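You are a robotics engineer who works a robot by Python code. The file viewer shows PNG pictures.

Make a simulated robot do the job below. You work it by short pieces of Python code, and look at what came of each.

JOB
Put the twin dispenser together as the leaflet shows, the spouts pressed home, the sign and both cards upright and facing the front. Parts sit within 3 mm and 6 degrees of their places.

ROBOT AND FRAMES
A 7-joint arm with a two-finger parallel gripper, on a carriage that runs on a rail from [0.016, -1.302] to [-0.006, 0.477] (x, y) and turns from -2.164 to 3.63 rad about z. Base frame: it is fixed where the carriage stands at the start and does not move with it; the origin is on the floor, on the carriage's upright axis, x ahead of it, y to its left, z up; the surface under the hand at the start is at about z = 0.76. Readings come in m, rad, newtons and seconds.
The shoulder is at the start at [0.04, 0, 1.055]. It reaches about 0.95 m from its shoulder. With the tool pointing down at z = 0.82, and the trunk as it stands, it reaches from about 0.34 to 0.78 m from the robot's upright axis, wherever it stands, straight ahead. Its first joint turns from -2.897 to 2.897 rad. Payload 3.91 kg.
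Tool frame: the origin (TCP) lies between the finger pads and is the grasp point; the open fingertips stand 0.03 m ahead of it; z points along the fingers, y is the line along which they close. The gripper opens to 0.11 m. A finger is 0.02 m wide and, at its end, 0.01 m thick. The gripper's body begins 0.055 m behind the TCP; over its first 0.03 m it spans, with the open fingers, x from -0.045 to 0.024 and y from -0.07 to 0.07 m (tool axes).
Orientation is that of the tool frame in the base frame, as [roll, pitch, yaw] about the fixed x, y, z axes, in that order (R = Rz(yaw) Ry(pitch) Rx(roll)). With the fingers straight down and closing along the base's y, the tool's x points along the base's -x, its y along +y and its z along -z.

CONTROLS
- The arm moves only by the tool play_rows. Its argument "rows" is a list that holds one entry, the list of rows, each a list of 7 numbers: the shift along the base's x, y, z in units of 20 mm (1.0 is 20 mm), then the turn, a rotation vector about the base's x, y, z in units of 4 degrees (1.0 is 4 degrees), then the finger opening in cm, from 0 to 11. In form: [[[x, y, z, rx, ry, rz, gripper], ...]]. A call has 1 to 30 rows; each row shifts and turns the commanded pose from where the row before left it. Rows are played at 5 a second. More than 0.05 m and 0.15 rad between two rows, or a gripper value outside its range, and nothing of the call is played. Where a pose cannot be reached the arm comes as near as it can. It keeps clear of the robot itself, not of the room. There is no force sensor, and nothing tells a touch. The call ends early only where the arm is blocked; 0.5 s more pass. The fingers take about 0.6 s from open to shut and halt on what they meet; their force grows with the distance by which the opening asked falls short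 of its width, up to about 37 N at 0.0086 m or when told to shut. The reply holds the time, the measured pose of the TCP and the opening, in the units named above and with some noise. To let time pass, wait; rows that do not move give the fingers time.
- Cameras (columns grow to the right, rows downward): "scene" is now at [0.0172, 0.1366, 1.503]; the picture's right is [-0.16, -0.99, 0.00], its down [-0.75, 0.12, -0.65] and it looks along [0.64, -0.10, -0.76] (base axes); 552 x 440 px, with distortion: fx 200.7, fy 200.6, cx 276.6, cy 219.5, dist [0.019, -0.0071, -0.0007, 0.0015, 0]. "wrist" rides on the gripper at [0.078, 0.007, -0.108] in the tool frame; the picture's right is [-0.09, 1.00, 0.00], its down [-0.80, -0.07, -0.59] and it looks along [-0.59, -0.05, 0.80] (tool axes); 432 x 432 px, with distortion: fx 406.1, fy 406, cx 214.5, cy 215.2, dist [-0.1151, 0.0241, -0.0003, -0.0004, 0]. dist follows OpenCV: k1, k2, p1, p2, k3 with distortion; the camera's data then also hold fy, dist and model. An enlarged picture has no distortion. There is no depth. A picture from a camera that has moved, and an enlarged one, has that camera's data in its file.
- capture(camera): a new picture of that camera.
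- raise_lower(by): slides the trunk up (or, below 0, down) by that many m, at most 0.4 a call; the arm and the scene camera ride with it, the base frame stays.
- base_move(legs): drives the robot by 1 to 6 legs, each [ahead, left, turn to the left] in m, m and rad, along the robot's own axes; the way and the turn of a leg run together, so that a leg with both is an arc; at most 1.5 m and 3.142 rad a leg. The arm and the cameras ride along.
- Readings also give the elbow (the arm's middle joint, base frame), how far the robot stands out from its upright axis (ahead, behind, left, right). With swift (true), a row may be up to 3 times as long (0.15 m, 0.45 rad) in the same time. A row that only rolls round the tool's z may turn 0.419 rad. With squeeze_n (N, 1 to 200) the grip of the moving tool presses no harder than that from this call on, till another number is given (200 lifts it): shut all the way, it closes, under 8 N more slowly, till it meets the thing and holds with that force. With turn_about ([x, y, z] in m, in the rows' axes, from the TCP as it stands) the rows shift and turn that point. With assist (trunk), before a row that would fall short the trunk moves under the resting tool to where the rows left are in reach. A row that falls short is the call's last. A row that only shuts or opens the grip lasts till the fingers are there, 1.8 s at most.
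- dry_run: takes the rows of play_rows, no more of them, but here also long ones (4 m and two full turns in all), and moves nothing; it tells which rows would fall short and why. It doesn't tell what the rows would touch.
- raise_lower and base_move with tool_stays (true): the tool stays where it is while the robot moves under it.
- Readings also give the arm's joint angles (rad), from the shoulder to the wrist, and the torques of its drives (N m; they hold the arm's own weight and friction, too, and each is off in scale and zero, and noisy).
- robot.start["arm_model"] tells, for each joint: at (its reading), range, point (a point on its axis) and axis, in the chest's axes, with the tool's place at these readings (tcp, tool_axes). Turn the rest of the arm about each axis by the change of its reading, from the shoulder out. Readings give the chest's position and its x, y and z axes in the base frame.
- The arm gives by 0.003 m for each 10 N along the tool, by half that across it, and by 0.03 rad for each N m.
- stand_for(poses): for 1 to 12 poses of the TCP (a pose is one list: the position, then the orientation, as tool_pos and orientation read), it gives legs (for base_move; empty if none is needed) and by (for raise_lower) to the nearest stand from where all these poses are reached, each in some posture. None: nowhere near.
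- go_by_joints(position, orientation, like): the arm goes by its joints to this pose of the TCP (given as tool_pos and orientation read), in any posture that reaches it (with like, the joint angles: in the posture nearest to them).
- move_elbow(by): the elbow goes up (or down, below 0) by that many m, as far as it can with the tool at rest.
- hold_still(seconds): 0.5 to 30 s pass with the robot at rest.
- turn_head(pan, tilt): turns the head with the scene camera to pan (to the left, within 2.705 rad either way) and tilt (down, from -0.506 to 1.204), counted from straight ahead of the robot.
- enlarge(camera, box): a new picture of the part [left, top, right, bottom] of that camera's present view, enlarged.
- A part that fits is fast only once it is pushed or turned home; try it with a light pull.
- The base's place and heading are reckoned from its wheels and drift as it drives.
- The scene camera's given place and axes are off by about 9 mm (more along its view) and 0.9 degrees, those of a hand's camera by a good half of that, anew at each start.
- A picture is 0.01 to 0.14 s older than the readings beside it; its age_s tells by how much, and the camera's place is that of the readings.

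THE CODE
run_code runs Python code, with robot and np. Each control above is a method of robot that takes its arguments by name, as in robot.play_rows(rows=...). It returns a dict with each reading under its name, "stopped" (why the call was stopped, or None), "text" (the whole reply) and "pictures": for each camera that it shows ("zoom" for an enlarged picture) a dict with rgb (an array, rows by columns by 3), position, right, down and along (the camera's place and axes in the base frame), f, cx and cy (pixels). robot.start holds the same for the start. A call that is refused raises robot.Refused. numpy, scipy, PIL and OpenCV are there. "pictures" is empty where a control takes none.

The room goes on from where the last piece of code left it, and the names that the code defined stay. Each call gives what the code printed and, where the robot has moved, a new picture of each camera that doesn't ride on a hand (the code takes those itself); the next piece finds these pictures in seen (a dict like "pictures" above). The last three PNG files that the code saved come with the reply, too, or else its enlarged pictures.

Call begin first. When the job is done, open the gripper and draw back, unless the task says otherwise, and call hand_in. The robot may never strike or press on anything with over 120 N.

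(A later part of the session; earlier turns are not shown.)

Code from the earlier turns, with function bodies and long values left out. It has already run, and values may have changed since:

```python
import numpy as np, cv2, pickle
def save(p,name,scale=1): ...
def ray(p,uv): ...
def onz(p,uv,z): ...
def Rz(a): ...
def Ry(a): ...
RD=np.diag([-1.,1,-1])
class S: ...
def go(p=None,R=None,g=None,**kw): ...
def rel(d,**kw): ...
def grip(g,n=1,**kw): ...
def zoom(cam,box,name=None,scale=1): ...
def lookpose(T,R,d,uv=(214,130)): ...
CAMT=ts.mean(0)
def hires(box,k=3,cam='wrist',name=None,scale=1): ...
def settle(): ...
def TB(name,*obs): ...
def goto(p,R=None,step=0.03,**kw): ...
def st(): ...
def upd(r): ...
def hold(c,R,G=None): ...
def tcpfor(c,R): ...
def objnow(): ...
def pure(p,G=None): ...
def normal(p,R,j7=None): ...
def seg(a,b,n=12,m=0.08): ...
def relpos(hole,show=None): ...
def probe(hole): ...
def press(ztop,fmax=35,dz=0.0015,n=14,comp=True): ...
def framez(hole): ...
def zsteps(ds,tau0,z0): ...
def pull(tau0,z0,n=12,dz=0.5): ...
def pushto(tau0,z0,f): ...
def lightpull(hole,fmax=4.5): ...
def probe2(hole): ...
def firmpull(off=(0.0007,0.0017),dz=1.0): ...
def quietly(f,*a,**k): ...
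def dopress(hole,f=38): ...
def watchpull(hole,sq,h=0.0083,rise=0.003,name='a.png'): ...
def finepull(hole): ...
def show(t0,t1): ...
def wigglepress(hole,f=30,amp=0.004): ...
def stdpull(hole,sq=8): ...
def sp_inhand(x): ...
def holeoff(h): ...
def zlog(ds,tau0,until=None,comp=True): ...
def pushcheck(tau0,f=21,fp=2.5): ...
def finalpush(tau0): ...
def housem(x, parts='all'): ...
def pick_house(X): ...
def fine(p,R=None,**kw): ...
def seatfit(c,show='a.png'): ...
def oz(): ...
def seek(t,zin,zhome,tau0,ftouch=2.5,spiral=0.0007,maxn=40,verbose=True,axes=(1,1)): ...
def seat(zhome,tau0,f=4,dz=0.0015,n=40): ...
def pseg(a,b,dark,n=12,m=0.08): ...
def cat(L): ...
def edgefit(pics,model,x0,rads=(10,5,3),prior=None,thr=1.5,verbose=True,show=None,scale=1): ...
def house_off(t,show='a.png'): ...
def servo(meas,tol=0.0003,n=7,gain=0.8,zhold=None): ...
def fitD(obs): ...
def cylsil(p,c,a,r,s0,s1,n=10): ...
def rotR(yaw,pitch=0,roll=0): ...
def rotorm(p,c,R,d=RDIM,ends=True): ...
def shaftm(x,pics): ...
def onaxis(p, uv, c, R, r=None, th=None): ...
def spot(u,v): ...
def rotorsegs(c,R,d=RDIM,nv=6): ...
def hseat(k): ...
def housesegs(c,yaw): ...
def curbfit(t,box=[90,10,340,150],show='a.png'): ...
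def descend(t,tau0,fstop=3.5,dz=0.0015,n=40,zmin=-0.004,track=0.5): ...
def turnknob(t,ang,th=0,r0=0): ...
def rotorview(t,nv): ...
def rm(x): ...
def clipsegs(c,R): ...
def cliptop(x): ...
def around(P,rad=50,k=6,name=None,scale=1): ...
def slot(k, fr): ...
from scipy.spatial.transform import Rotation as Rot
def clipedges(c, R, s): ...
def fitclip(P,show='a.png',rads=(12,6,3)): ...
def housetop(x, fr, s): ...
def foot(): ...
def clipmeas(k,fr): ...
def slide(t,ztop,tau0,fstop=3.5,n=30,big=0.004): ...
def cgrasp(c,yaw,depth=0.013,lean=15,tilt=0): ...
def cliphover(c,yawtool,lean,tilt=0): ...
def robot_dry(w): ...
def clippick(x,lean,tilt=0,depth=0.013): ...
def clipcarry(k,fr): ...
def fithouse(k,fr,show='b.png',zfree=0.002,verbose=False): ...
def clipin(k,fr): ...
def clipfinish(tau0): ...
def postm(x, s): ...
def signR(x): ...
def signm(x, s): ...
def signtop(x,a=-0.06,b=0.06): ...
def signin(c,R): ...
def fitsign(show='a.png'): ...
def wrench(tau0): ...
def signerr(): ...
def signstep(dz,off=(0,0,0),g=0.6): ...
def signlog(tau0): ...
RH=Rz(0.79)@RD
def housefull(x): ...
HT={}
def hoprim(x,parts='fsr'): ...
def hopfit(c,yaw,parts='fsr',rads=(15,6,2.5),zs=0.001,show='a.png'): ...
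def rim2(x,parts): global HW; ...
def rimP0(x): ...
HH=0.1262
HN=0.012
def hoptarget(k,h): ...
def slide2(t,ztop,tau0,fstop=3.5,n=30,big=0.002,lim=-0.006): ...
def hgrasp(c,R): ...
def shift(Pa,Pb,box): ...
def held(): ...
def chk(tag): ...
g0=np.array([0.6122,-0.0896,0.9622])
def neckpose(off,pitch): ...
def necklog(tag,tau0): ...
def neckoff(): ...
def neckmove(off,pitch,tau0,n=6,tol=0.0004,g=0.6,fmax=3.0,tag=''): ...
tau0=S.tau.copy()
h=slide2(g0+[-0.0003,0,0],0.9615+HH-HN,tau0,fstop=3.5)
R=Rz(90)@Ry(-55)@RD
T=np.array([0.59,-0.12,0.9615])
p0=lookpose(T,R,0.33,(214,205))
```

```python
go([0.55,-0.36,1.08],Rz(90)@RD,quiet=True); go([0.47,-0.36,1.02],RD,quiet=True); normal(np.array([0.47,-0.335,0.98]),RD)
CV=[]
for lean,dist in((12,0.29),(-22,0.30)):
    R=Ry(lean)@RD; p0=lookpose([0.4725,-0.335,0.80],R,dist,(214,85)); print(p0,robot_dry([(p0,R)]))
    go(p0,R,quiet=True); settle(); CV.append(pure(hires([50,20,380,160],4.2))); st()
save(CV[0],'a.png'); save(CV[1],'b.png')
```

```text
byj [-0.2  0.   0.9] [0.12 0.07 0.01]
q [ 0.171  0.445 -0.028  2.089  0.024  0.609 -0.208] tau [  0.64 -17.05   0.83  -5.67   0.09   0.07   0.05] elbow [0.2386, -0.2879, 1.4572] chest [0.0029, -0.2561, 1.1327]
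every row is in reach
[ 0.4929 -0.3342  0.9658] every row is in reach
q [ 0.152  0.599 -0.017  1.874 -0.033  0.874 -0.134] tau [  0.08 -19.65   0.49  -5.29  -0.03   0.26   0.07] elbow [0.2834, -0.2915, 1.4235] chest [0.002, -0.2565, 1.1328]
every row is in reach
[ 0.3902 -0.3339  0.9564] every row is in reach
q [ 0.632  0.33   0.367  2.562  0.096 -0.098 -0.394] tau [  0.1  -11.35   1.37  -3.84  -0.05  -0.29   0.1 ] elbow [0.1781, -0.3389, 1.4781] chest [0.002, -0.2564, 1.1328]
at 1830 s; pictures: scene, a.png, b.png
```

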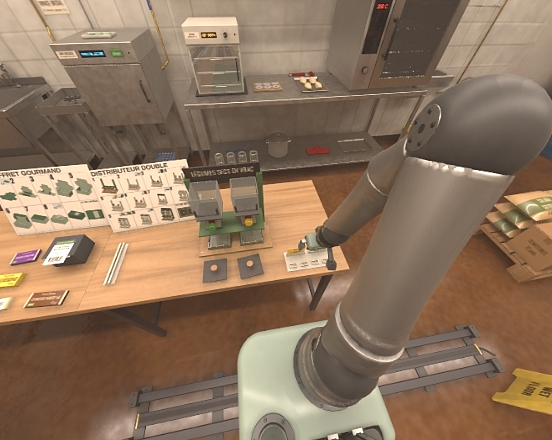

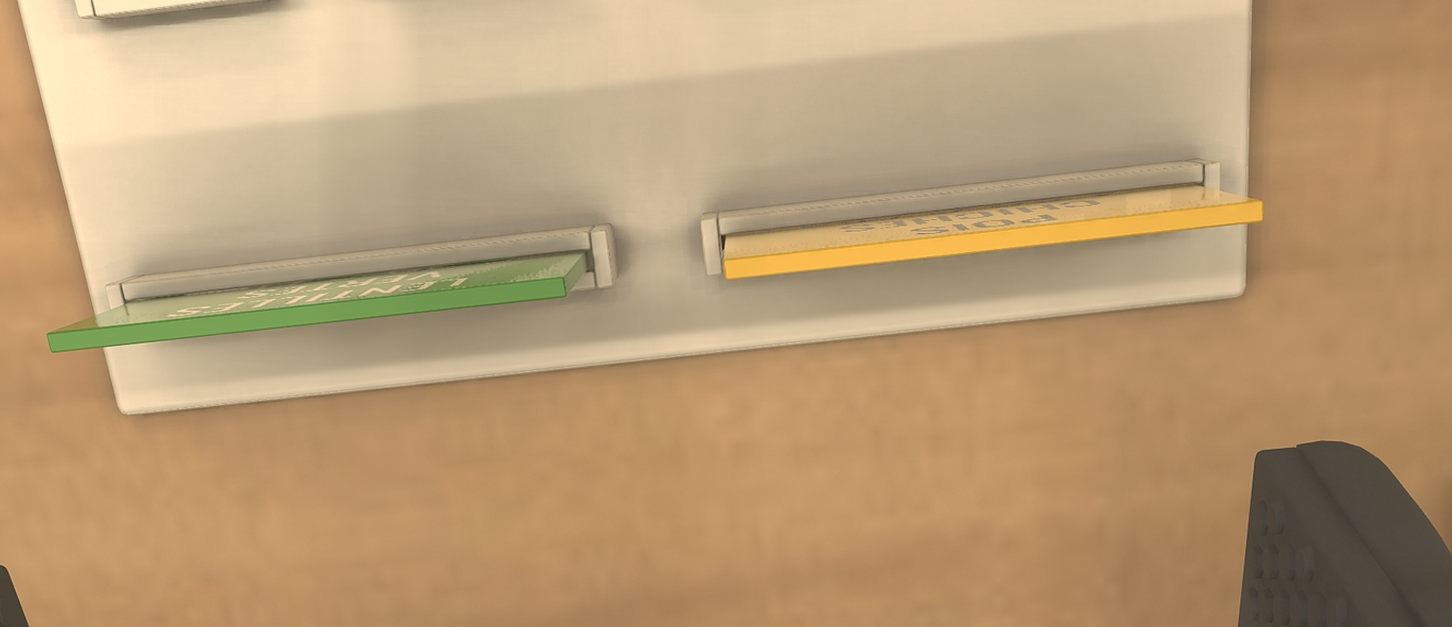

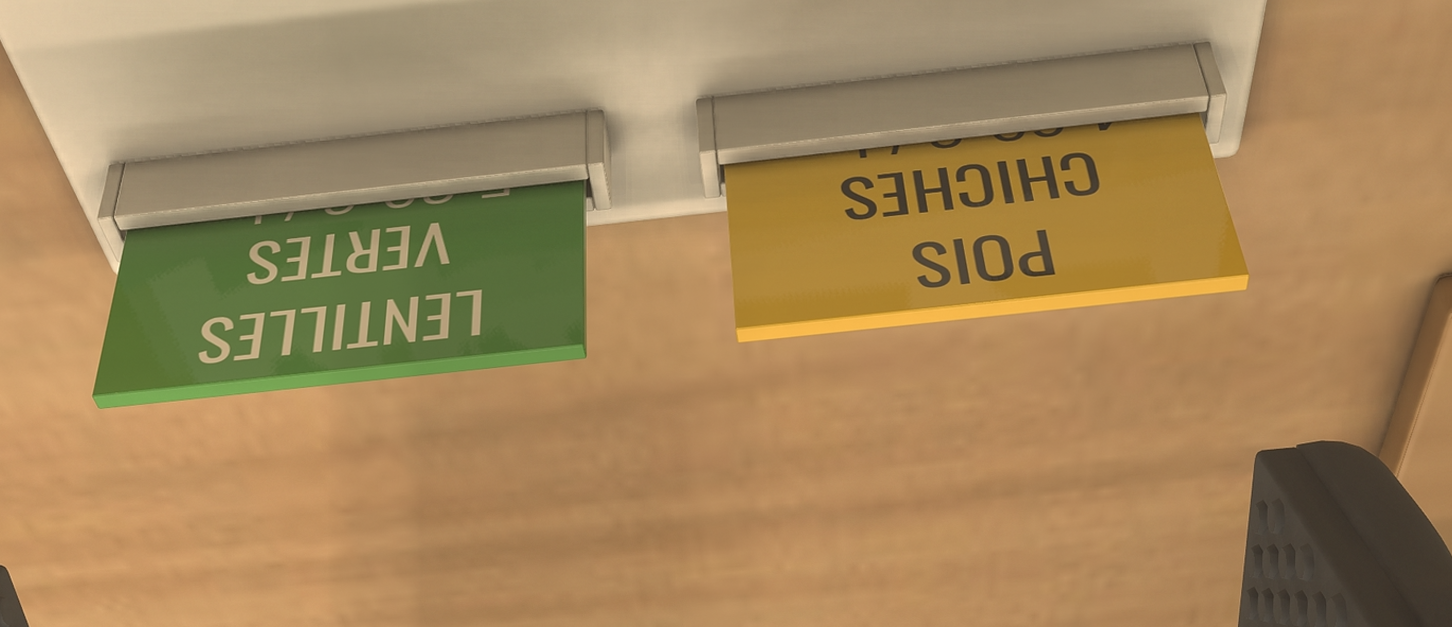

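```python
A,B=CV
g=[TB('g',(A,a),(B,b)) for a,b in(((47,334),(92,396)),((564,277),(585,345)),((567,297),(586,358)),((51,352),(99,408)))]
y=[TB('y',(A,a),(B,b)) for a,b in(((724,259),(736,328)),((1262,198),(1248,274)),((1263,219),(1247,289)),((726,279),(739,342)))]
for q in(g,y): q=np.array(q); e=q[1]+q[2]-q[0]-q[3]; print(q.mean(0),np.linalg.norm(e)/2,np.degrees(np.arctan2(-e[0],e[1])),np.linalg.norm(q[0]-q[3]))
TB('rack top',(A,(608,226)),(B,(608,163))); TB('rack foot',(A,(610,225)),(B,(603,110)))
go([0.45,-0.33,1.10],RD,quiet=True); normal(np.array([0.46,-0.2,1.16]),RD)
HV={}
for k in 'RL':
    T=np.r_[HT[k][:2]+[-0.054,0],1.027]
    for j,(lean,dist,uv) in enumerate(((0,0.25,(214,70)),(-25,0.26,(214,90)))):
        R=Ry(lean)@RH; p0=lookpose(T,R,dist,uv); print(p0); go(p0,R,quiet=True); settle(); HV[k,j]=pure(around(T,(100,50),6))
    go(np.r_[0.5,HT[k][1],1.17],RH,quiet=True)
save(HV['L',0],'a.png'); save(HV['L',1],'b.png'); st()
```

```text
g [ 469.3 -427.8  820. ] [[1.0, -0.0], [-0.9, 0.2]]
g [ 468.3 -348.3  820. ] [[1.5, -0.1], [-1.4, 0.2]]
g [ 471.2 -348.4  819.6] [[0.5, -0.0], [-0.5, 0.1]]
g [ 471.9 -427.8  819.9] [[1.6, -0.0], [-1.4, 0.4]]
y [ 468.  -324.3  819.7] [[0.9, -0.1], [-0.8, 0.1]]
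y [ 466.8 -245.   819.7] [[0.4, -0.1], [-0.4, -0.0]]
y [ 469.7 -244.7  819.7] [[0.8, -0.1], [-0.8, -0.0]]
y [ 470.8 -324.2  819.7] [[1.6, -0.2], [-1.6, 0.2]]
[ 0.4702 -0.3881  0.8199] 0.07942015875052537 0.6124216302061403 0.002668121464026744
[ 0.4688 -0.2846  0.8197] 0.07939875063194643 0.842295433034171 0.0028571321099312365
rack top [ 464.6 -343.8  780.9] [[1.8, -0.2], [-1.8, 0.2]]
rack foot [ 465.6 -344.7  765.1] [[1.7, -0.1], [-1.8, 0.2]]
byj [ 0.2 -0.3 -0.2] [-0.09  0.08 -0.13]
q [-0.068  0.131  0.059  1.943 -0.01   1.07   0.143] tau [  0.58 -12.61   0.8   -7.52   0.07   0.     0.07] elbow [0.1294, -0.246, 1.5036] chest [0.002, -0.2565, 1.1326]
[ 0.564  -0.0904  1.158 ]
[ 0.493  -0.0894  1.148 ]
[0.5612 0.0592 1.158 ]
[0.4902 0.0602 1.148 ]
q [-0.539  0.461  0.08   1.442 -0.037  1.243  0.616] tau [  0.05 -19.59   0.79  -7.82  -0.06  -0.04   0.13] elbow [0.2134, -0.1471, 1.4564] chest [0.0022, -0.2564, 1.1327]
at 1845 s; pictures: scene, a.png, b.png
```

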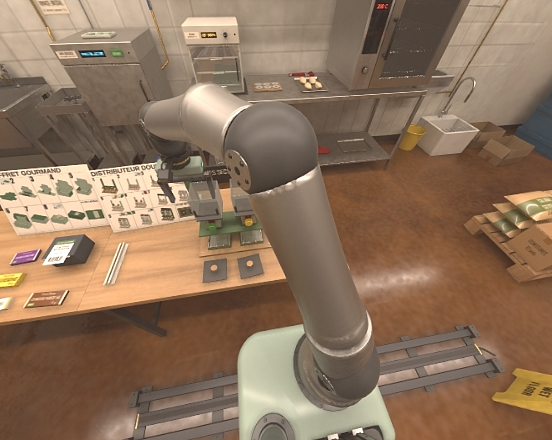

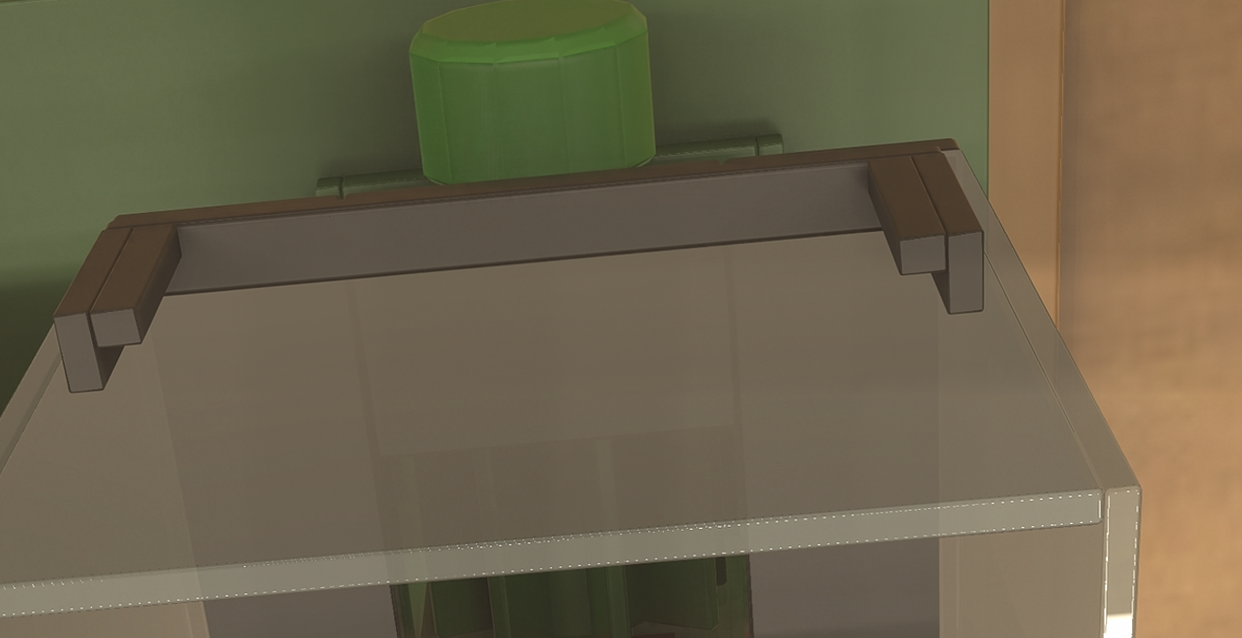

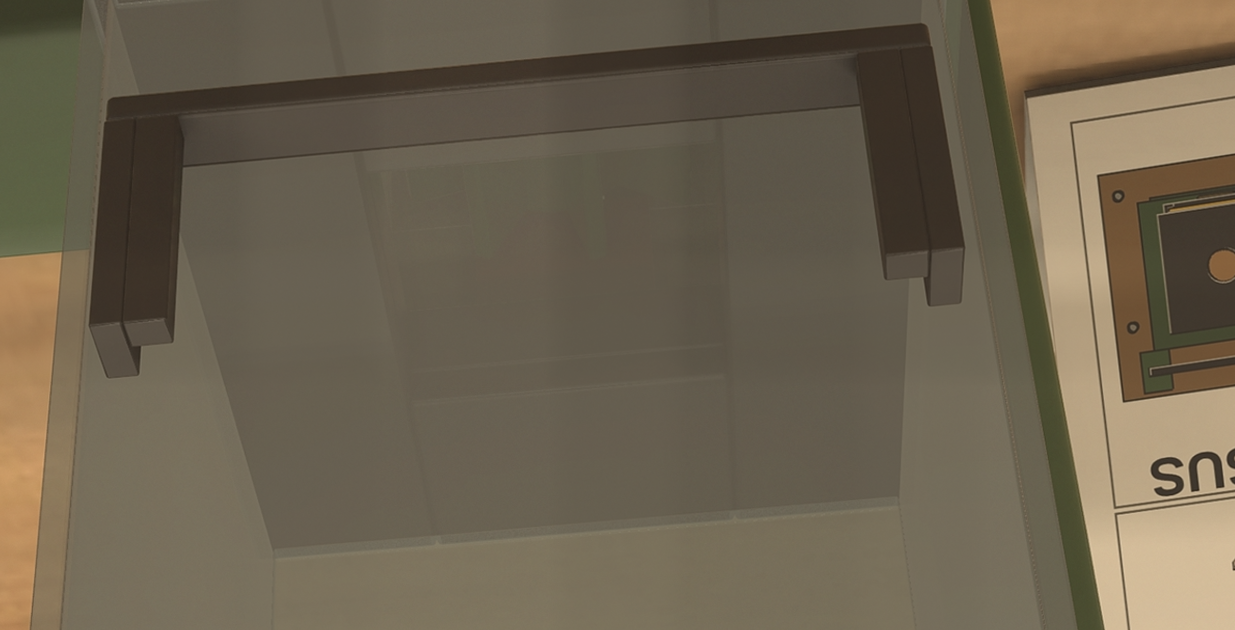

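```python
A,B=HV['L',0],HV['L',1]
pts=[('R outer front',(54,317),(89,325)),('R outer rear',(68,393),(106,378)),('R inner rear',(104,390),(138,375)),('R lip front',(135,308),(166,317)),('R lip rear',(142,344),(173,342)),
('L outer front',(983,231),(964,247)),('L outer rear',(984,311),(962,303)),('L inner rear',(948,314),(928,306)),('L lip front',(899,239),(884,254)),('L lip rear',(900,275),(885,279)),('floor R',(176,225),(179,116)),('floor L',(868,163),(857,54))]
X=np.array([TB(n,(A,a),(B,b)) for n,a,b in pts])
for z in(1.026,1.028,1.030):
    Q=onz(A,np.array([p[1] for p in pts[:10]],float),z); c=(Q[2]+Q[7])/2; e=Q[7]-Q[2]; yw=np.degrees(np.arctan2(-e[0],e[1])); print(z,c,yw,np.round(((Q-c)@Rz(yw))[:,:2]*1000,1).tolist())
Q=onz(A,np.array([(1141,486),(1104,490)],float),1.0757); print(np.round(((Q-c)@Rz(yw))*1000,1))
```

```text
R outer front [ 552.    16.2 1030.8] [[-2.7, 0.1], [2.5, -0.4]]
R outer rear [ 559.    16.2 1031. ] [[-2.1, 0.1], [2.0, -0.3]]
R inner rear [ 559.    19.5 1030.9] [[-3.0, 0.1], [2.7, -0.4]]
R lip front [ 551.8   24.  1030.8] [[-2.2, 0.1], [2.1, -0.3]]
R lip rear [ 555.1   24.  1030.8] [[-2.6, 0.1], [2.4, -0.3]]
L outer front [ 551.1  103.4 1031.1] [[-2.2, 0.2], [2.1, -0.1]]
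L outer rear [ 558.3  103.7 1031.1] [[-1.9, 0.2], [1.8, -0.0]]
L inner rear [ 558.3  100.2 1031.2] [[-2.1, 0.2], [2.0, -0.1]]
L lip front [ 551.2   95.6 1031. ] [[-2.7, 0.3], [2.6, -0.1]]
L lip rear [ 554.4   95.8 1031. ] [[-2.0, 0.2], [1.9, -0.1]]
floor R [ 551.9   24.2 1001.6] [[-1.5, 0.1], [1.5, -0.2]]
floor L [ 551.5   95.8 1001.5] [[-2.0, 0.2], [2.0, -0.1]]
1.026 [0.5602 0.0599 1.026 ] 0.4722952065640799 [[-7.3, -44.5], [-0.0, -44.7], [-0.0, -41.2], [-7.4, -36.6], [-4.0, -36.6], [-7.4, 44.5], [0.0, 44.6], [0.0, 41.2], [-7.4, 36.5], [-4.1, 36.6]]
1.028 [0.5596 0.06   1.028 ] 0.4722952065640677 [[-7.2, -44.1], [-0.0, -44.4], [-0.0, -40.8], [-7.4, -36.3], [-4.0, -36.3], [-7.3, 44.1], [0.0, 44.3], [0.0, 40.8], [-7.3, 36.2], [-4.0, 36.3]]
1.03 [0.559  0.0601 1.03  ] 0.4722952065640554 [[-7.2, -43.7], [-0.0, -44.0], [-0.0, -40.5], [-7.3, -36.0], [-4.0, -36.0], [-7.3, 43.7], [0.0, 43.9], [0.0, 40.5], [-7.3, 35.9], [-4.0, 36.0]]
[[ 0.9 50.1 45.7]
 [ 1.  47.1 45.7]]
at 1845 s; pictures: none, as the robot has not moved
```

```python
go([0.47,-0.1,1.16],RD,quiet=True); normal(np.array([0.46,-0.385,1.0]),RD); grip(0.088)
KW,KT,KH=0.080,0.003,0.055
KL=3.0
def kgrasp(c,yaw,prot=0.0005,depth=0.020):
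    R=Rz(yaw)@Ry(-KL)@RD; corner=np.array(c)+Rz(yaw)@[KT/2+prot,0,-depth]
    return corner-R@[-0.010,0,0.030],R
cg=np.array([0.4705,-0.3881,0.8187]); pg,Rg=kgrasp(cg,0.65)
goto(pg+[0,0,0.035],Rg)
P=pure(hires([0,0,432,262],3,name='a.png'))
def cardtop(x):
    R=Rz(x[3]); c=np.array(x[:3]); Pp=lambda a,b,h=0:c+R@[a,b,h]; t=KT/2-0.0001; w=KW/2-0.0001
    return cat([seg(Pp(k*t,-w),Pp(k*t,w),24,0.03) for k in(1,-1)]+[seg(Pp(-t,k*w),Pp(t,k*w),4,0.25) for k in(1,-1)])
x=edgefit([P],lambda x:[cardtop(x)],np.r_[cg,0.65],rads=(9,5,2),prior=[0.002,0.002,0.002,1],show='b.png',scale=1.4)
```

```text
byj [-0.   0.6 -0.1] [ 0.08 -0.02 -0.01]
q [ 0.3    0.41  -0.012  2.073  0.01   0.658 -0.311] tau [ -0.08 -15.93   0.28  -6.04  -0.11   0.08   0.15] elbow [0.2199, -0.31, 1.4674] chest [0.0021, -0.2565, 1.1326]
grip 0.0881
fine err [-0.4  -0.1   0.19] [-0.08  0.16  0.31] cmd off [-0.7  0.5  0. ] w 0.0881
fit [ 0.4703 -0.3889  0.819   0.7664] n 56 med mm 0.08 inl 1.0
at 1852 s; pictures: scene, a.png, b.png
```

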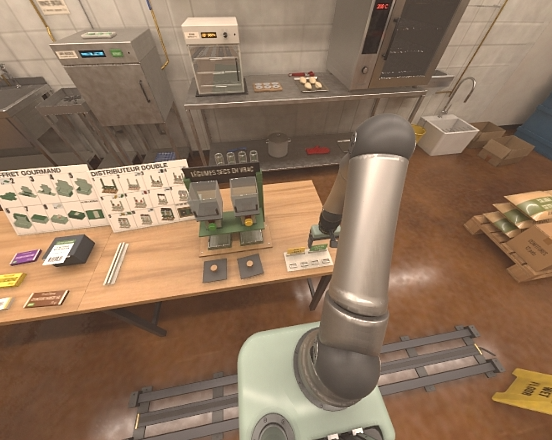

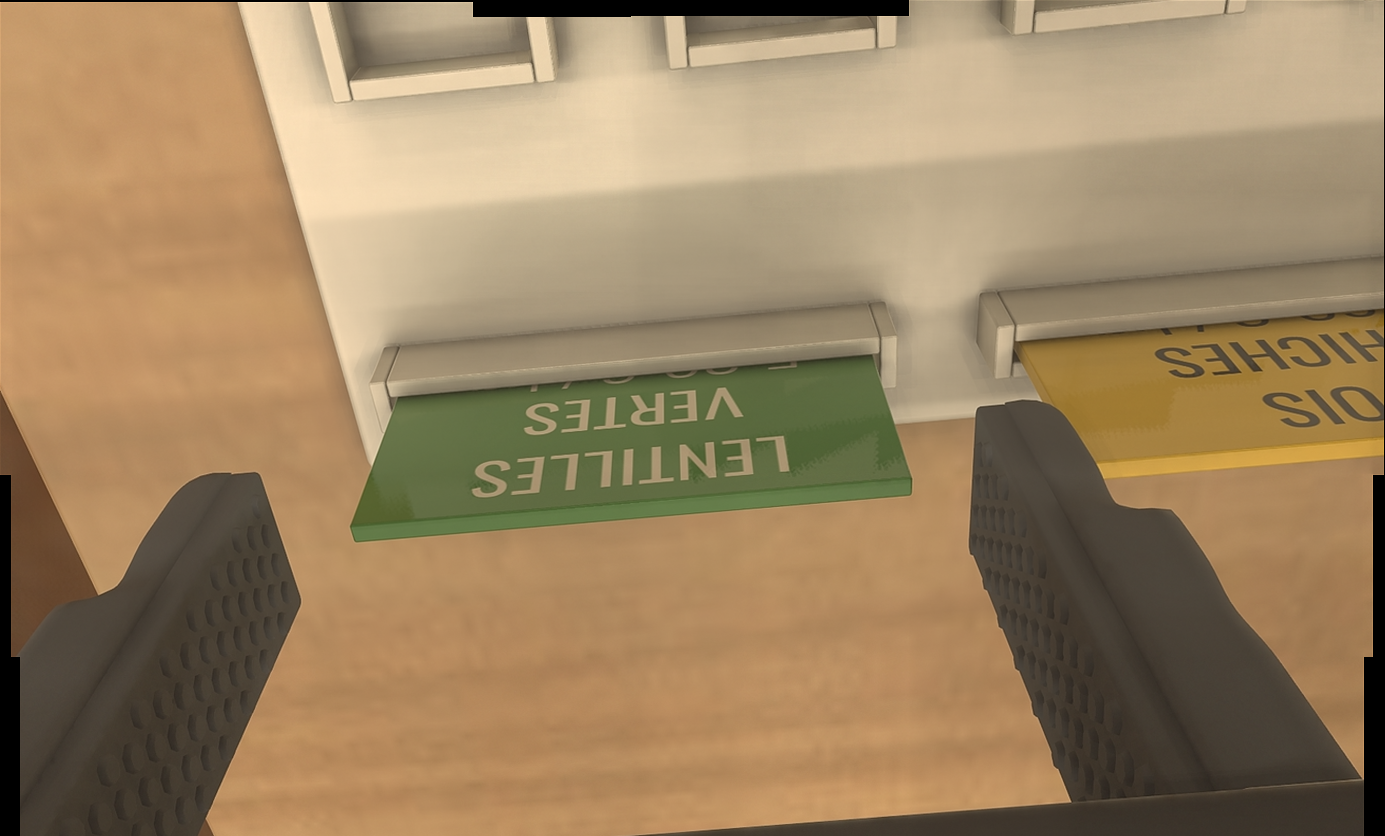

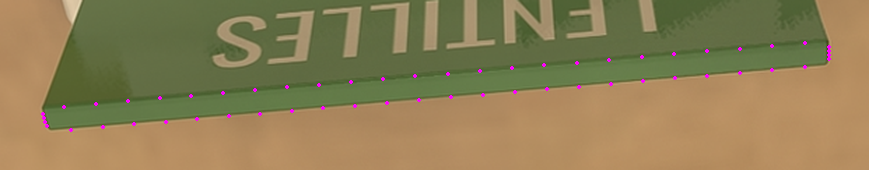

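```python
Pt=pure(P,(np.zeros(3),np.eye(3)))
def ony(p,uv,y):
    d=ray(p,np.array(uv,float)); d=np.atleast_2d(d); o=p['position']; return o+d*((y-o[1])/d[:,1])[:,None]
for nm,uv,yy in(('left',[(259,473),(301,600),(250,716),(197,832)],-0.0443),('right',[(976,406),(969,547),(1025,684),(1072,800)],0.0443)):
    print(nm,np.round(ony(Pt,uv,yy)*1000,1).tolist())
for nm,uv in(('left',[(259,473),(301,600)]),('right',[(976,406),(969,547)])):
    print(nm,np.round(onz(Pt,np.array(uv,float),0.030)*1000,1).tolist())
z1=zoom('wrist',[60,140,130,240],'a.png'); z2=zoom('wrist',[290,120,360,220],'b.png')
```

```text
left [[10.7, -44.3, 29.0], [-7.9, -44.3, 29.0], [-8.0, -44.3, 3.9], [-7.7, -44.3, -15.9]]
right [[10.4, 44.3, 30.1], [-9.2, 44.3, 29.8], [-8.8, 44.3, -0.9], [-8.7, 44.3, -20.2]]
left [[10.3, -44.7, 30.0], [-8.6, -44.7, 30.0]]
right [[10.4, 44.3, 30.0], [-9.3, 44.3, 30.0]]
at 1852 s; pictures: a.png, b.png
```

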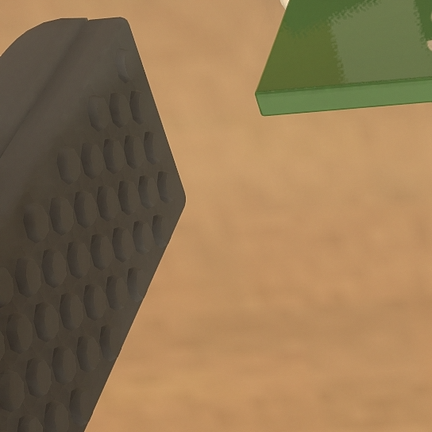

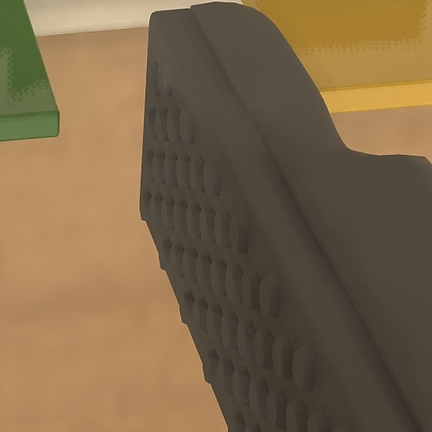

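```python
def kgrasp(c,yaw,prot=0.0005,depth=0.020):
    R=Rz(yaw)@Ry(-KL)@RD; corner=np.array(c)+Rz(yaw)@[KT/2+prot,0,-depth]
    return corner-R@[-0.0093,0,0.030],R
def cardfit(c,yaw,show='b.png',rads=(9,5,2)):
    P=pure(hires([70,110,360,230],4))
    return edgefit([P],lambda x:[cardtop(x)],np.r_[c,yaw],rads=rads,prior=[0.002,0.002,0.002,1],show=show,scale=1.1,verbose=False),P
def cardapproach(x):
    pg,Rg=kgrasp(x[:3],x[3]); go(pg+[0,0,0.015],Rg,quiet=True,step=0.01); go(pg,Rg,quiet=True,step=0.01); settle()
    for i in range(8):
        x,P=cardfit(x[:3],x[3]); pg,Rg=kgrasp(x[:3],x[3]); e=pg-S.p; a=np.degrees(Rot.from_matrix(Rg@S.R.T).as_rotvec()); print(np.round(e*1000,2),np.round(a,2))
        if abs(e[0])<0.00025 and abs(e[1])<0.0005 and abs(a[2])<0.25: break
        go(S.cp+np.r_[e[:2]*0.7*(np.abs(e[:2])>0.0002),0],Rz(a[2]*0.7*(abs(a[2])>0.15))@S.cR,quiet=True); settle()
    return x
x=cardapproach(x); G0=(S.p.copy(),S.R.copy())
grip(0.083); grip(0.0,squeeze_n=10); settle(); settle(); print(S.w)
x2,P=cardfit(x[:3],x[3]); print(np.round((x2[:3]-x[:3])*1000,2),x2[3]-x[3], np.round(S.R.T@(x2[:3]-S.p)*1000,2))
P=pure(hires([0,0,432,262],3,name='a.png'))
```

```text
[-0.22 -0.05 -0.64] [ 0.06 -0.16 -0.23]
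grip 0.083
grip 0.0795
0.0795
[ 0.08 -0.27 -0.34] 0.02534059738702732 [-8.39 -0.4  10.13]
at 1856 s; pictures: scene, b.png, a.png
```

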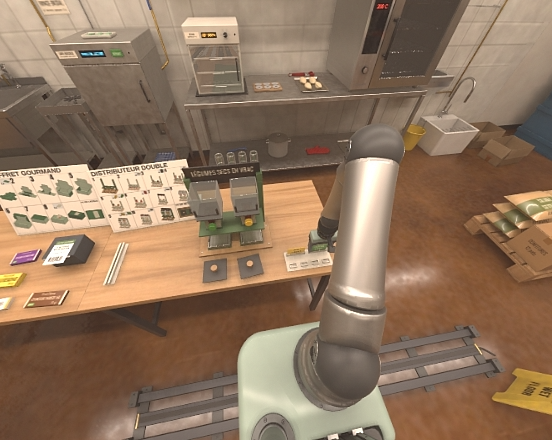

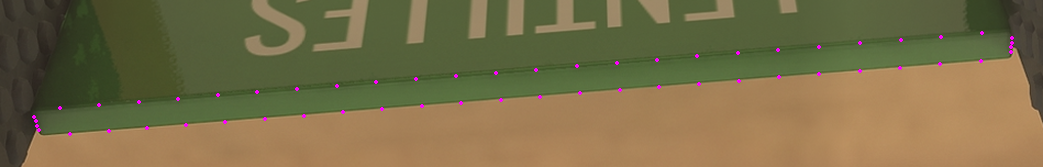

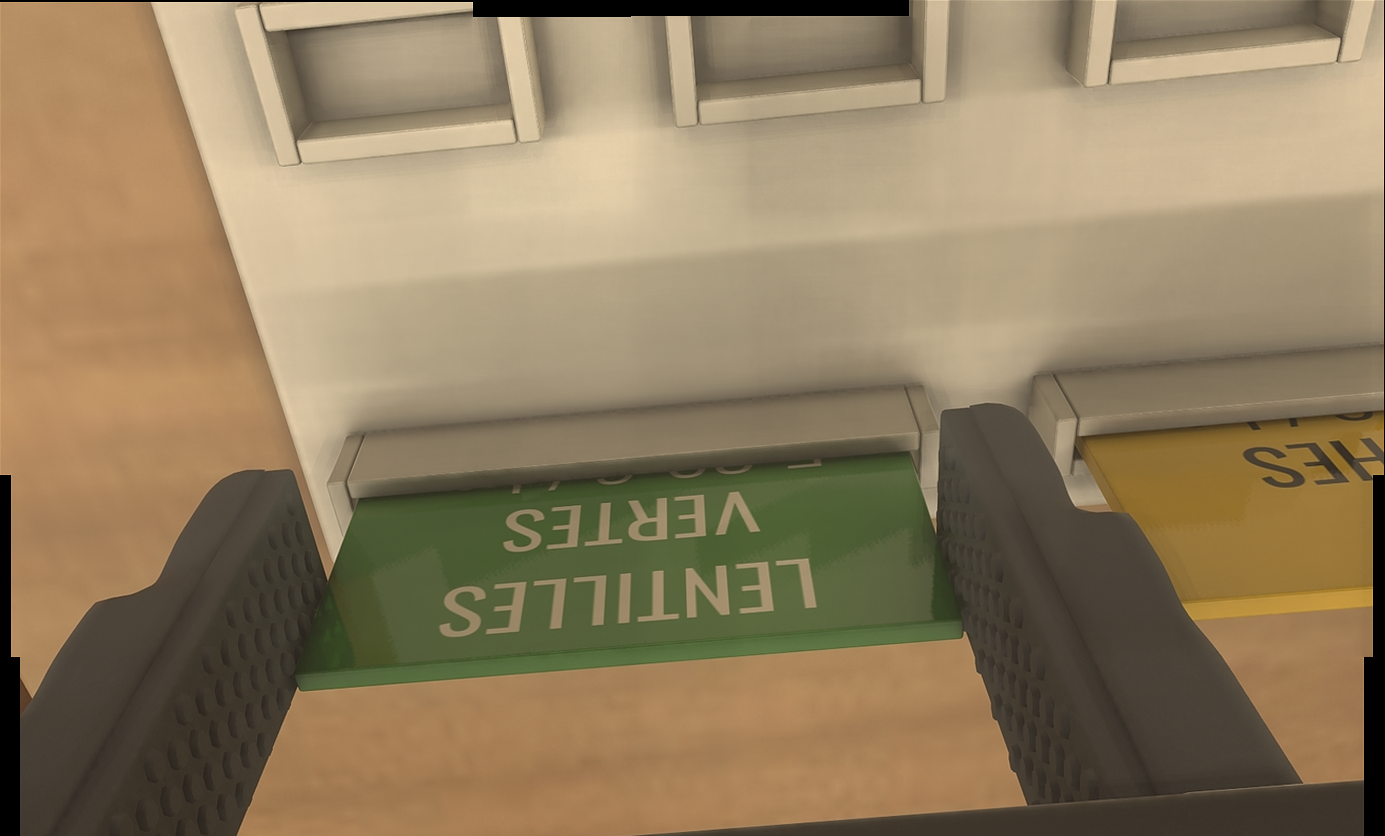

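```python
hold(x2[:3],Rz(x2[3]))
def kchk(tag):
    P=pure(hires([70,110,360,230],4)); Pt=pure(P,(np.zeros(3),RD)); c0=RD@S.To; R0=RD@S.Ro
    def m(x):
        R=R0@Rot.from_rotvec(np.radians(x[3:])).as_matrix(); return [cardall(c0+x[:3],R)]
    x=edgefit([Pt],m,np.zeros(6),rads=(14,7,3),prior=[0.001,0.0005,0.001,0.5,1,0.5],show='b.png',scale=1.1,verbose=False)
    print(tag,np.round(x[:3]*1000,2),np.round(x[3:],2),S.w); return c0+x[:3],R0@Rot.from_rotvec(np.radians(x[3:])).as_matrix()
def cardall(c,R,bottom=None):
    Pp=lambda a,b,h=0:c+R@[a,b,h]; t=KT/2-0.0001; w=KW/2-0.0001; bottom=S.kb if bottom is None else bottom
    L=[seg(Pp(k*t,-w),Pp(k*t,w),20,0.05) for k in(1,-1)]+[seg(Pp(-t,k*w,-0.021),Pp(-t,k*w,-0.053 if bottom else -0.036),10) for k in(1,-1)]
    if bottom: L+=[seg(Pp(-t,-w,-KH),Pp(-t,w,-KH),20,0.05)]
    return cat(L)
S.kb=False; kchk('start')
rel([0,0,0.004],quiet=True); rel([0,0,0.005],quiet=True); upd(robot.hold_still(seconds=2)); kchk('9mm')
rel([0,0,0.006],quiet=True); rel([0,0,0.01],quiet=True); settle(); kchk('out')
P=pure(hires([0,0,432,262],3,name='a.png'))
```

```text
in hand [-8.4 -0.4 10.1]
start [ 0.25  0.02 -0.35] [0.1  0.95 0.08] 0.0795
9mm [ 0.24  0.03 -0.35] [0.08 0.95 0.06] 0.0795
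out [ 0.27  0.   -0.4 ] [0.09 0.91 0.07] 0.0795
at 1861 s; pictures: scene, b.png, a.png
```

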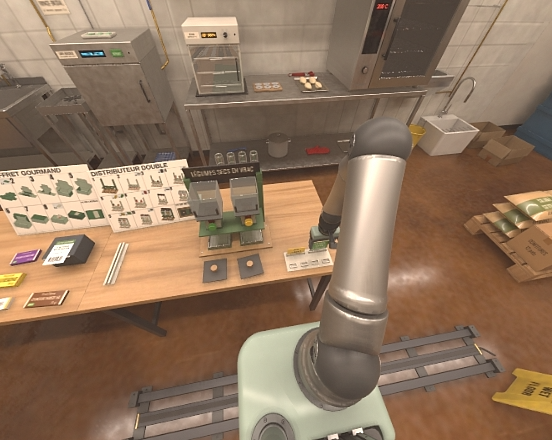

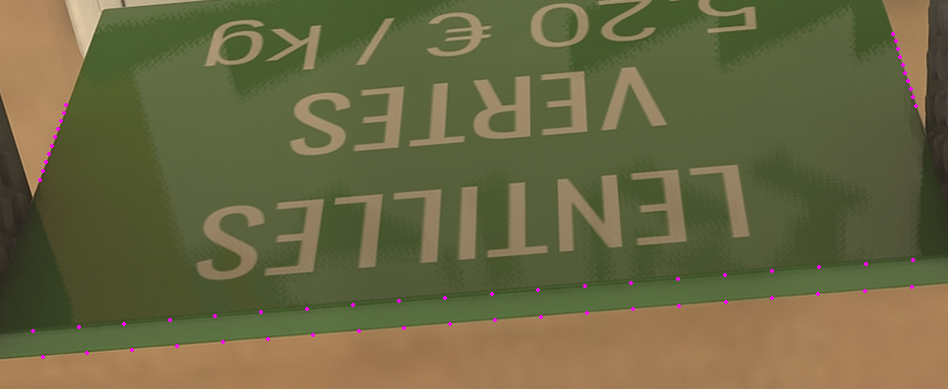

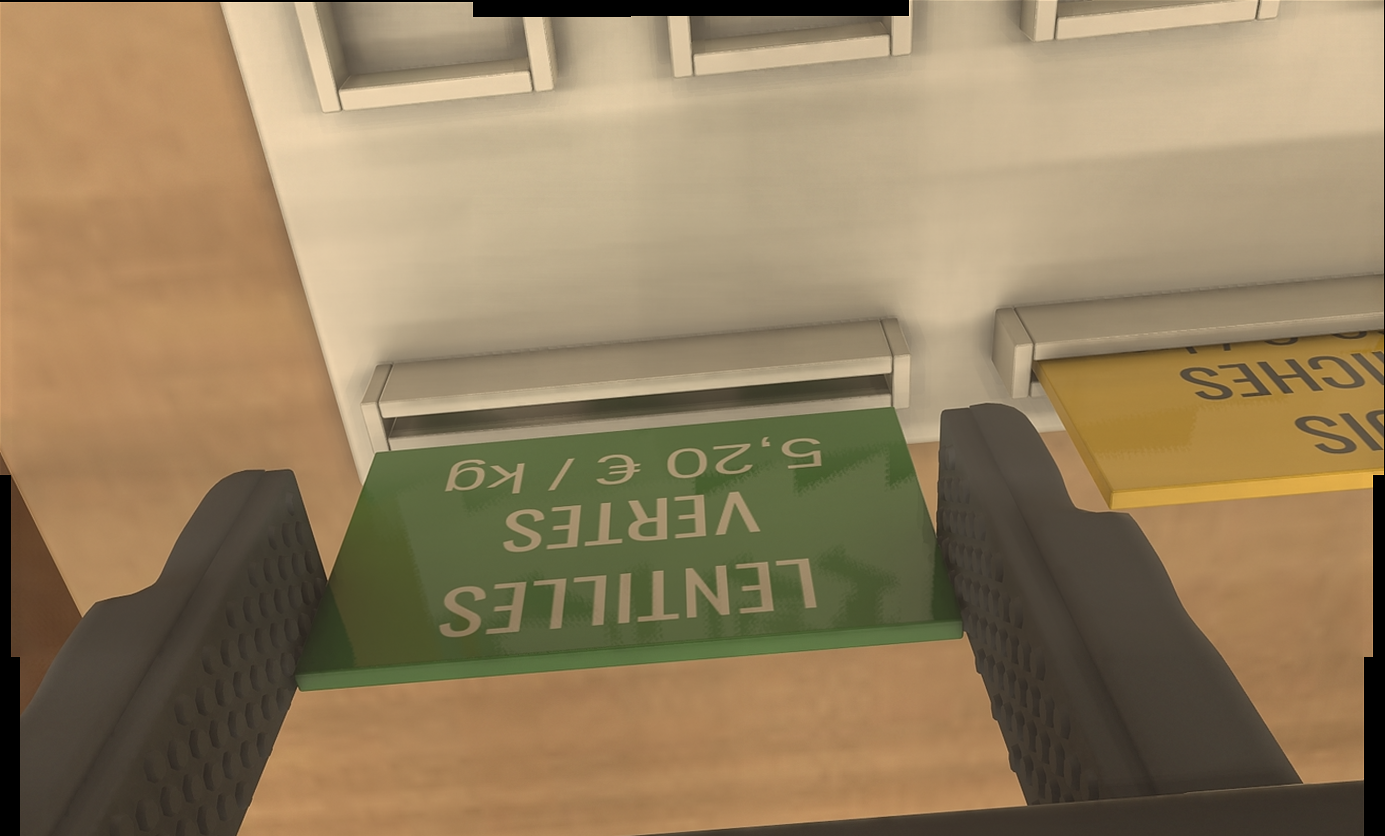

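```python
S.kb=True
def kchk(tag,upd_=False):
    P=pure(hires([70,100,360,235],4)); Pt=pure(P,(np.zeros(3),RD)); c0=RD@S.To; R0=RD@S.Ro
    def m(x):
        R=R0@Rot.from_rotvec(np.radians(x[3:])).as_matrix(); return [cardall(c0+x[:3],R)]
    x=edgefit([Pt],m,np.zeros(6),rads=(14,7,3),prior=[0.001,0.0005,0.001,0.5,1,0.5],show='b.png',scale=1.1,verbose=False)
    print(tag,np.round(x[:3]*1000,2),np.round(x[3:],2),S.w)
    if upd_: hold(c0+x[:3],R0@Rot.from_rotvec(np.radians(x[3:])).as_matrix(),(np.zeros(3),RD))
    return x
kchk('full',True)
def kpose(W,yaw,off,pitch):  # W: wall point at holder top centre; off: of the card's bottom rear edge
    R=Rz(yaw)@Ry(pitch); b=W+Rz(yaw)@np.array(off); return tcpfor(b+R@[-KT/2,0,KH],R)
def koff(W,yaw):
    c,R=objnow(); b=c+R@[KT/2,0,-KH]; return (b-W)@Rz(yaw),np.degrees(Rot.from_matrix(Rz(yaw).T@R).as_rotvec())
WL=np.array([0.5597,0.0600,1.0275]); yL=0.47
go([0.46,-0.38,0.95],quiet=True,step=0.02); go([0.46,-0.30,1.11],quiet=True,step=0.02); kchk('up')
p,R=kpose(WL,yL,[-0.04,0,0.012],-2); go([0.47,-0.1,1.11],R,quiet=True,step=0.02); go(p,R,quiet=True,step=0.02)
p,R=kpose(WL,yL,[-0.005,0,0.012],-2); go(p,R,quiet=True,step=0.01); settle(); kchk('there'); print(koff(WL,yL)); st()
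P=pure(hires([70,60,360,235],4,name='a.png'))
```

```text
full [-0.24  0.04  0.36] [ 0.07 -0.18  0.05] 0.0795
in hand [-8.1 -0.4  9.8]
up [-0.08  0.02  0.12] [-0.   -0.04 -0.01] 0.0795
there [ 0.14  0.02 -0.2 ] [-0.07  0.03 -0.04] 0.0795
(array([-0.0049,  0.0013,  0.0134]), array([ 0.0635, -2.1958,  0.0509]))
q [-0.431  0.576  0.209  1.457 -0.187  1.056  0.688] tau [  0.12 -21.27   1.76  -7.6   -0.05  -0.05   0.11] elbow [0.2537, -0.1499, 1.432] chest [0.002, -0.2564, 1.1326]
at 1871 s; pictures: scene, b.png, a.png
```

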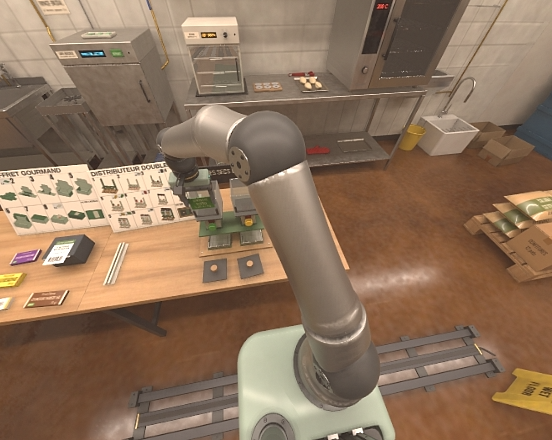

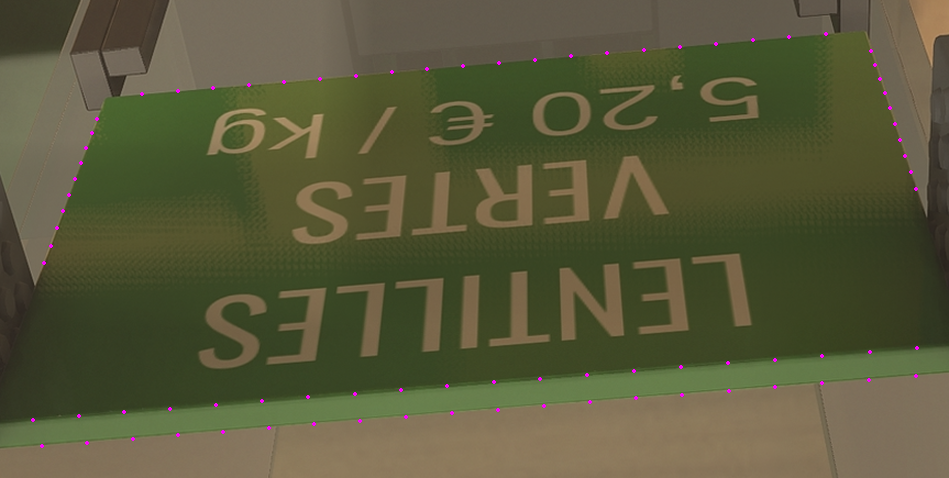

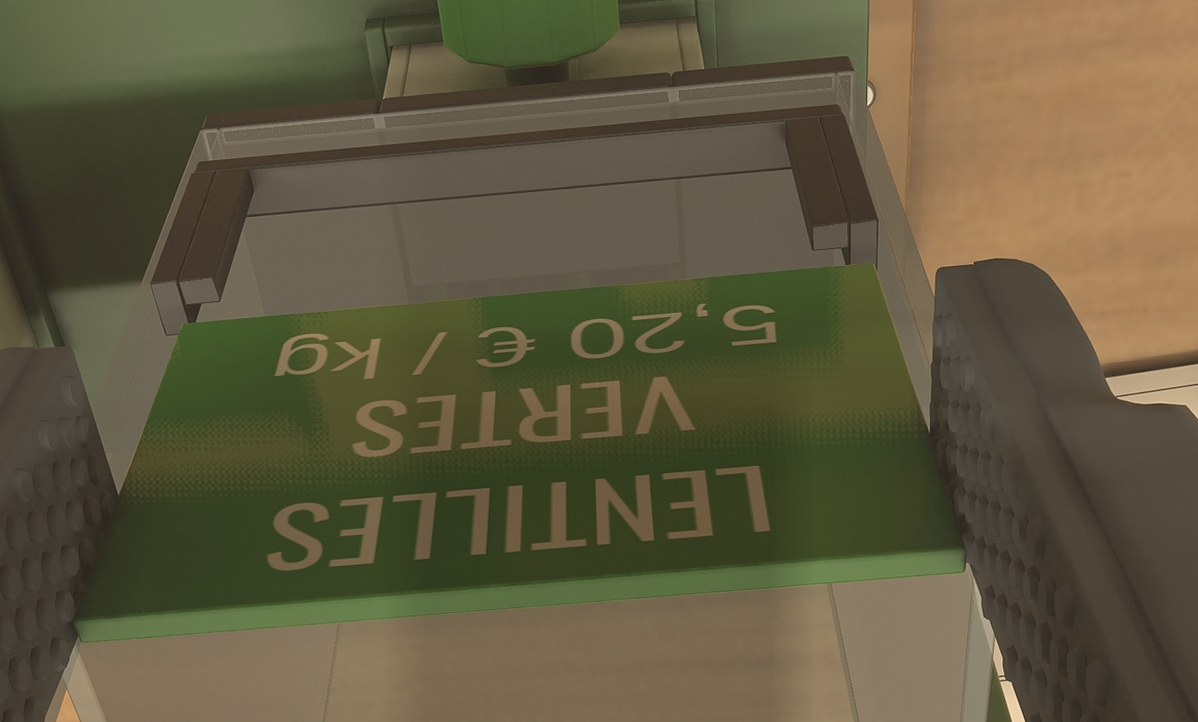

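```python
def holderm(x):
    R=Rz(x[3]); c=np.array(x[:3]); P=lambda a,b,h=0:c+R@[a,b,h]; f=-0.00735; l=-0.0040; yi=0.03635; yp=0.0409; yo=0.0443; L=[]
    for g in(1,-1):
        L+=[seg(P(f,g*yi),P(f,g*yo),8,0.1),seg(P(l,g*yi),P(l,g*yp),5,0.15),seg(P(f,g*yi),P(l,g*yi),4,0.2),seg(P(f,g*yo),P(-0.003,g*yo),5,0.15),
            seg(P(f,g*yo,-0.002),P(f,g*yo,-0.028),8)]
    L+=[seg(P(f,-0.034,-0.030),P(f,0.034,-0.030),14)]
    return cat(L)
def holderfit(W,yaw,rads=(10,5,2.5),zs=0.0003):
    P=pure(hires([80,60,340,190],4.5))
    x=edgefit([P],lambda x:[holderm(x)],np.r_[W,yaw],rads=rads,prior=[0.002,0.002,zs,1],show='a.png',scale=1.2,verbose=False)
    return x[:3],x[3]
W,yw=holderfit(WL,yL,rads=(12,8,4,2),zs=0.001); print(W,yw,koff(W,yw))
```

```text
[0.5604 0.0593 1.0288] 0.3219731264218305 (array([-0.0056,  0.0019,  0.0121]), array([ 0.0663, -2.1957,  0.1989]))
at 1871 s; pictures: a.png
```

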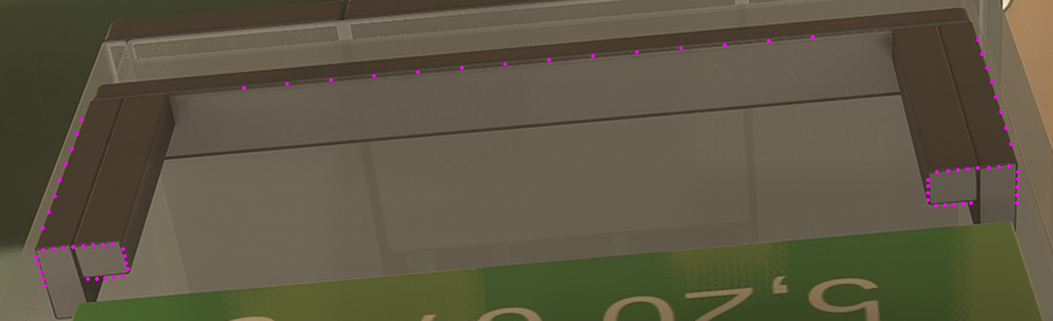

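```python
S.W,S.yw=W,yw
def kstep(off,pitch,g=0.7,dzmax=0.003,tag=''):
    o,a=koff(S.W,S.yw); e=np.array(off)-o; e[2]=np.clip(e[2],-dzmax,dzmax); ea=np.array([0,pitch,0])-a; ea*=np.abs(ea)>0.22
    dR=Rot.from_rotvec(Rz(S.yw)@np.radians(ea*0.8)).as_matrix(); b=S.W+Rz(S.yw)@o
    e[:2]*=g*(np.abs(e[:2])>0.0002)
    go(S.cp+(dR-np.eye(3))@(S.p-b)+Rz(S.yw)@e,dR@S.cR,quiet=True); settle()
    W,yw=holderfit(S.W,S.yw,rads=(12,6,2.5),zs=0.001); S.W,S.yw=W,yw; o,a=koff(W,yw)
    print(tag,'off',np.round(o*1000,2),'rot',np.round(a,2),'W',np.round(W*1000,1),round(yw,2)); return o,a
kstep([-0.002,0,0.008],-2,g=0.9,dzmax=0.004); kstep([-0.0008,0,0.005],-2,g=0.8,dzmax=0.004)
for i in range(6):
    o,a=kstep([-0.0003,0,0.0025],-2)
    if abs(o[0]+0.0003)<0.00035 and abs(o[1])<0.0004 and o[2]<0.0035: break
kchk('pre')
P=pure(hires([70,60,360,235],4,name='a.png'))
```

```text
off [-2.13  0.32  7.61] rot [ 0.04 -2.2   0.16] W [ 560.6   59.5 1028.4] 0.42
 off [-1.13  0.19  5.07] rot [ 0.03 -2.2   0.14] W [ 560.5   59.2 1028.9] 0.37
 off [-1.1   0.47  2.42] rot [ 0.07 -2.16 -0.08] W [ 560.6   59.4 1028.9] 0.62
 off [-0.72  0.5   2.46] rot [ 0.03 -2.07 -0.09] W [ 560.8   59.6 1028.1] 0.7
 off [-0.73  0.5   2.45] rot [ 0.03 -2.07 -0.1 ] W [ 560.8   59.6 1028.1] 0.71
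 off [ 0.34 -0.14  0.33] rot [ 0.02 -2.07 -0.08] W [ 560.8   58.4 1030.1] 0.68
 off [ 0.34 -0.35  2.78] rot [ 0.03 -2.18 -0.04] W [ 561.    58.5 1030.3] 0.62
 off [ 0.32 -0.34  2.71] rot [ 0.03 -2.18 -0.07] W [ 561.    58.5 1030.4] 0.65
pre [ 0.14 -0.05 -0.07] [ 0.03  0.09 -0.  ] 0.0795
at 1879 s; pictures: scene, b.png, a.png
```

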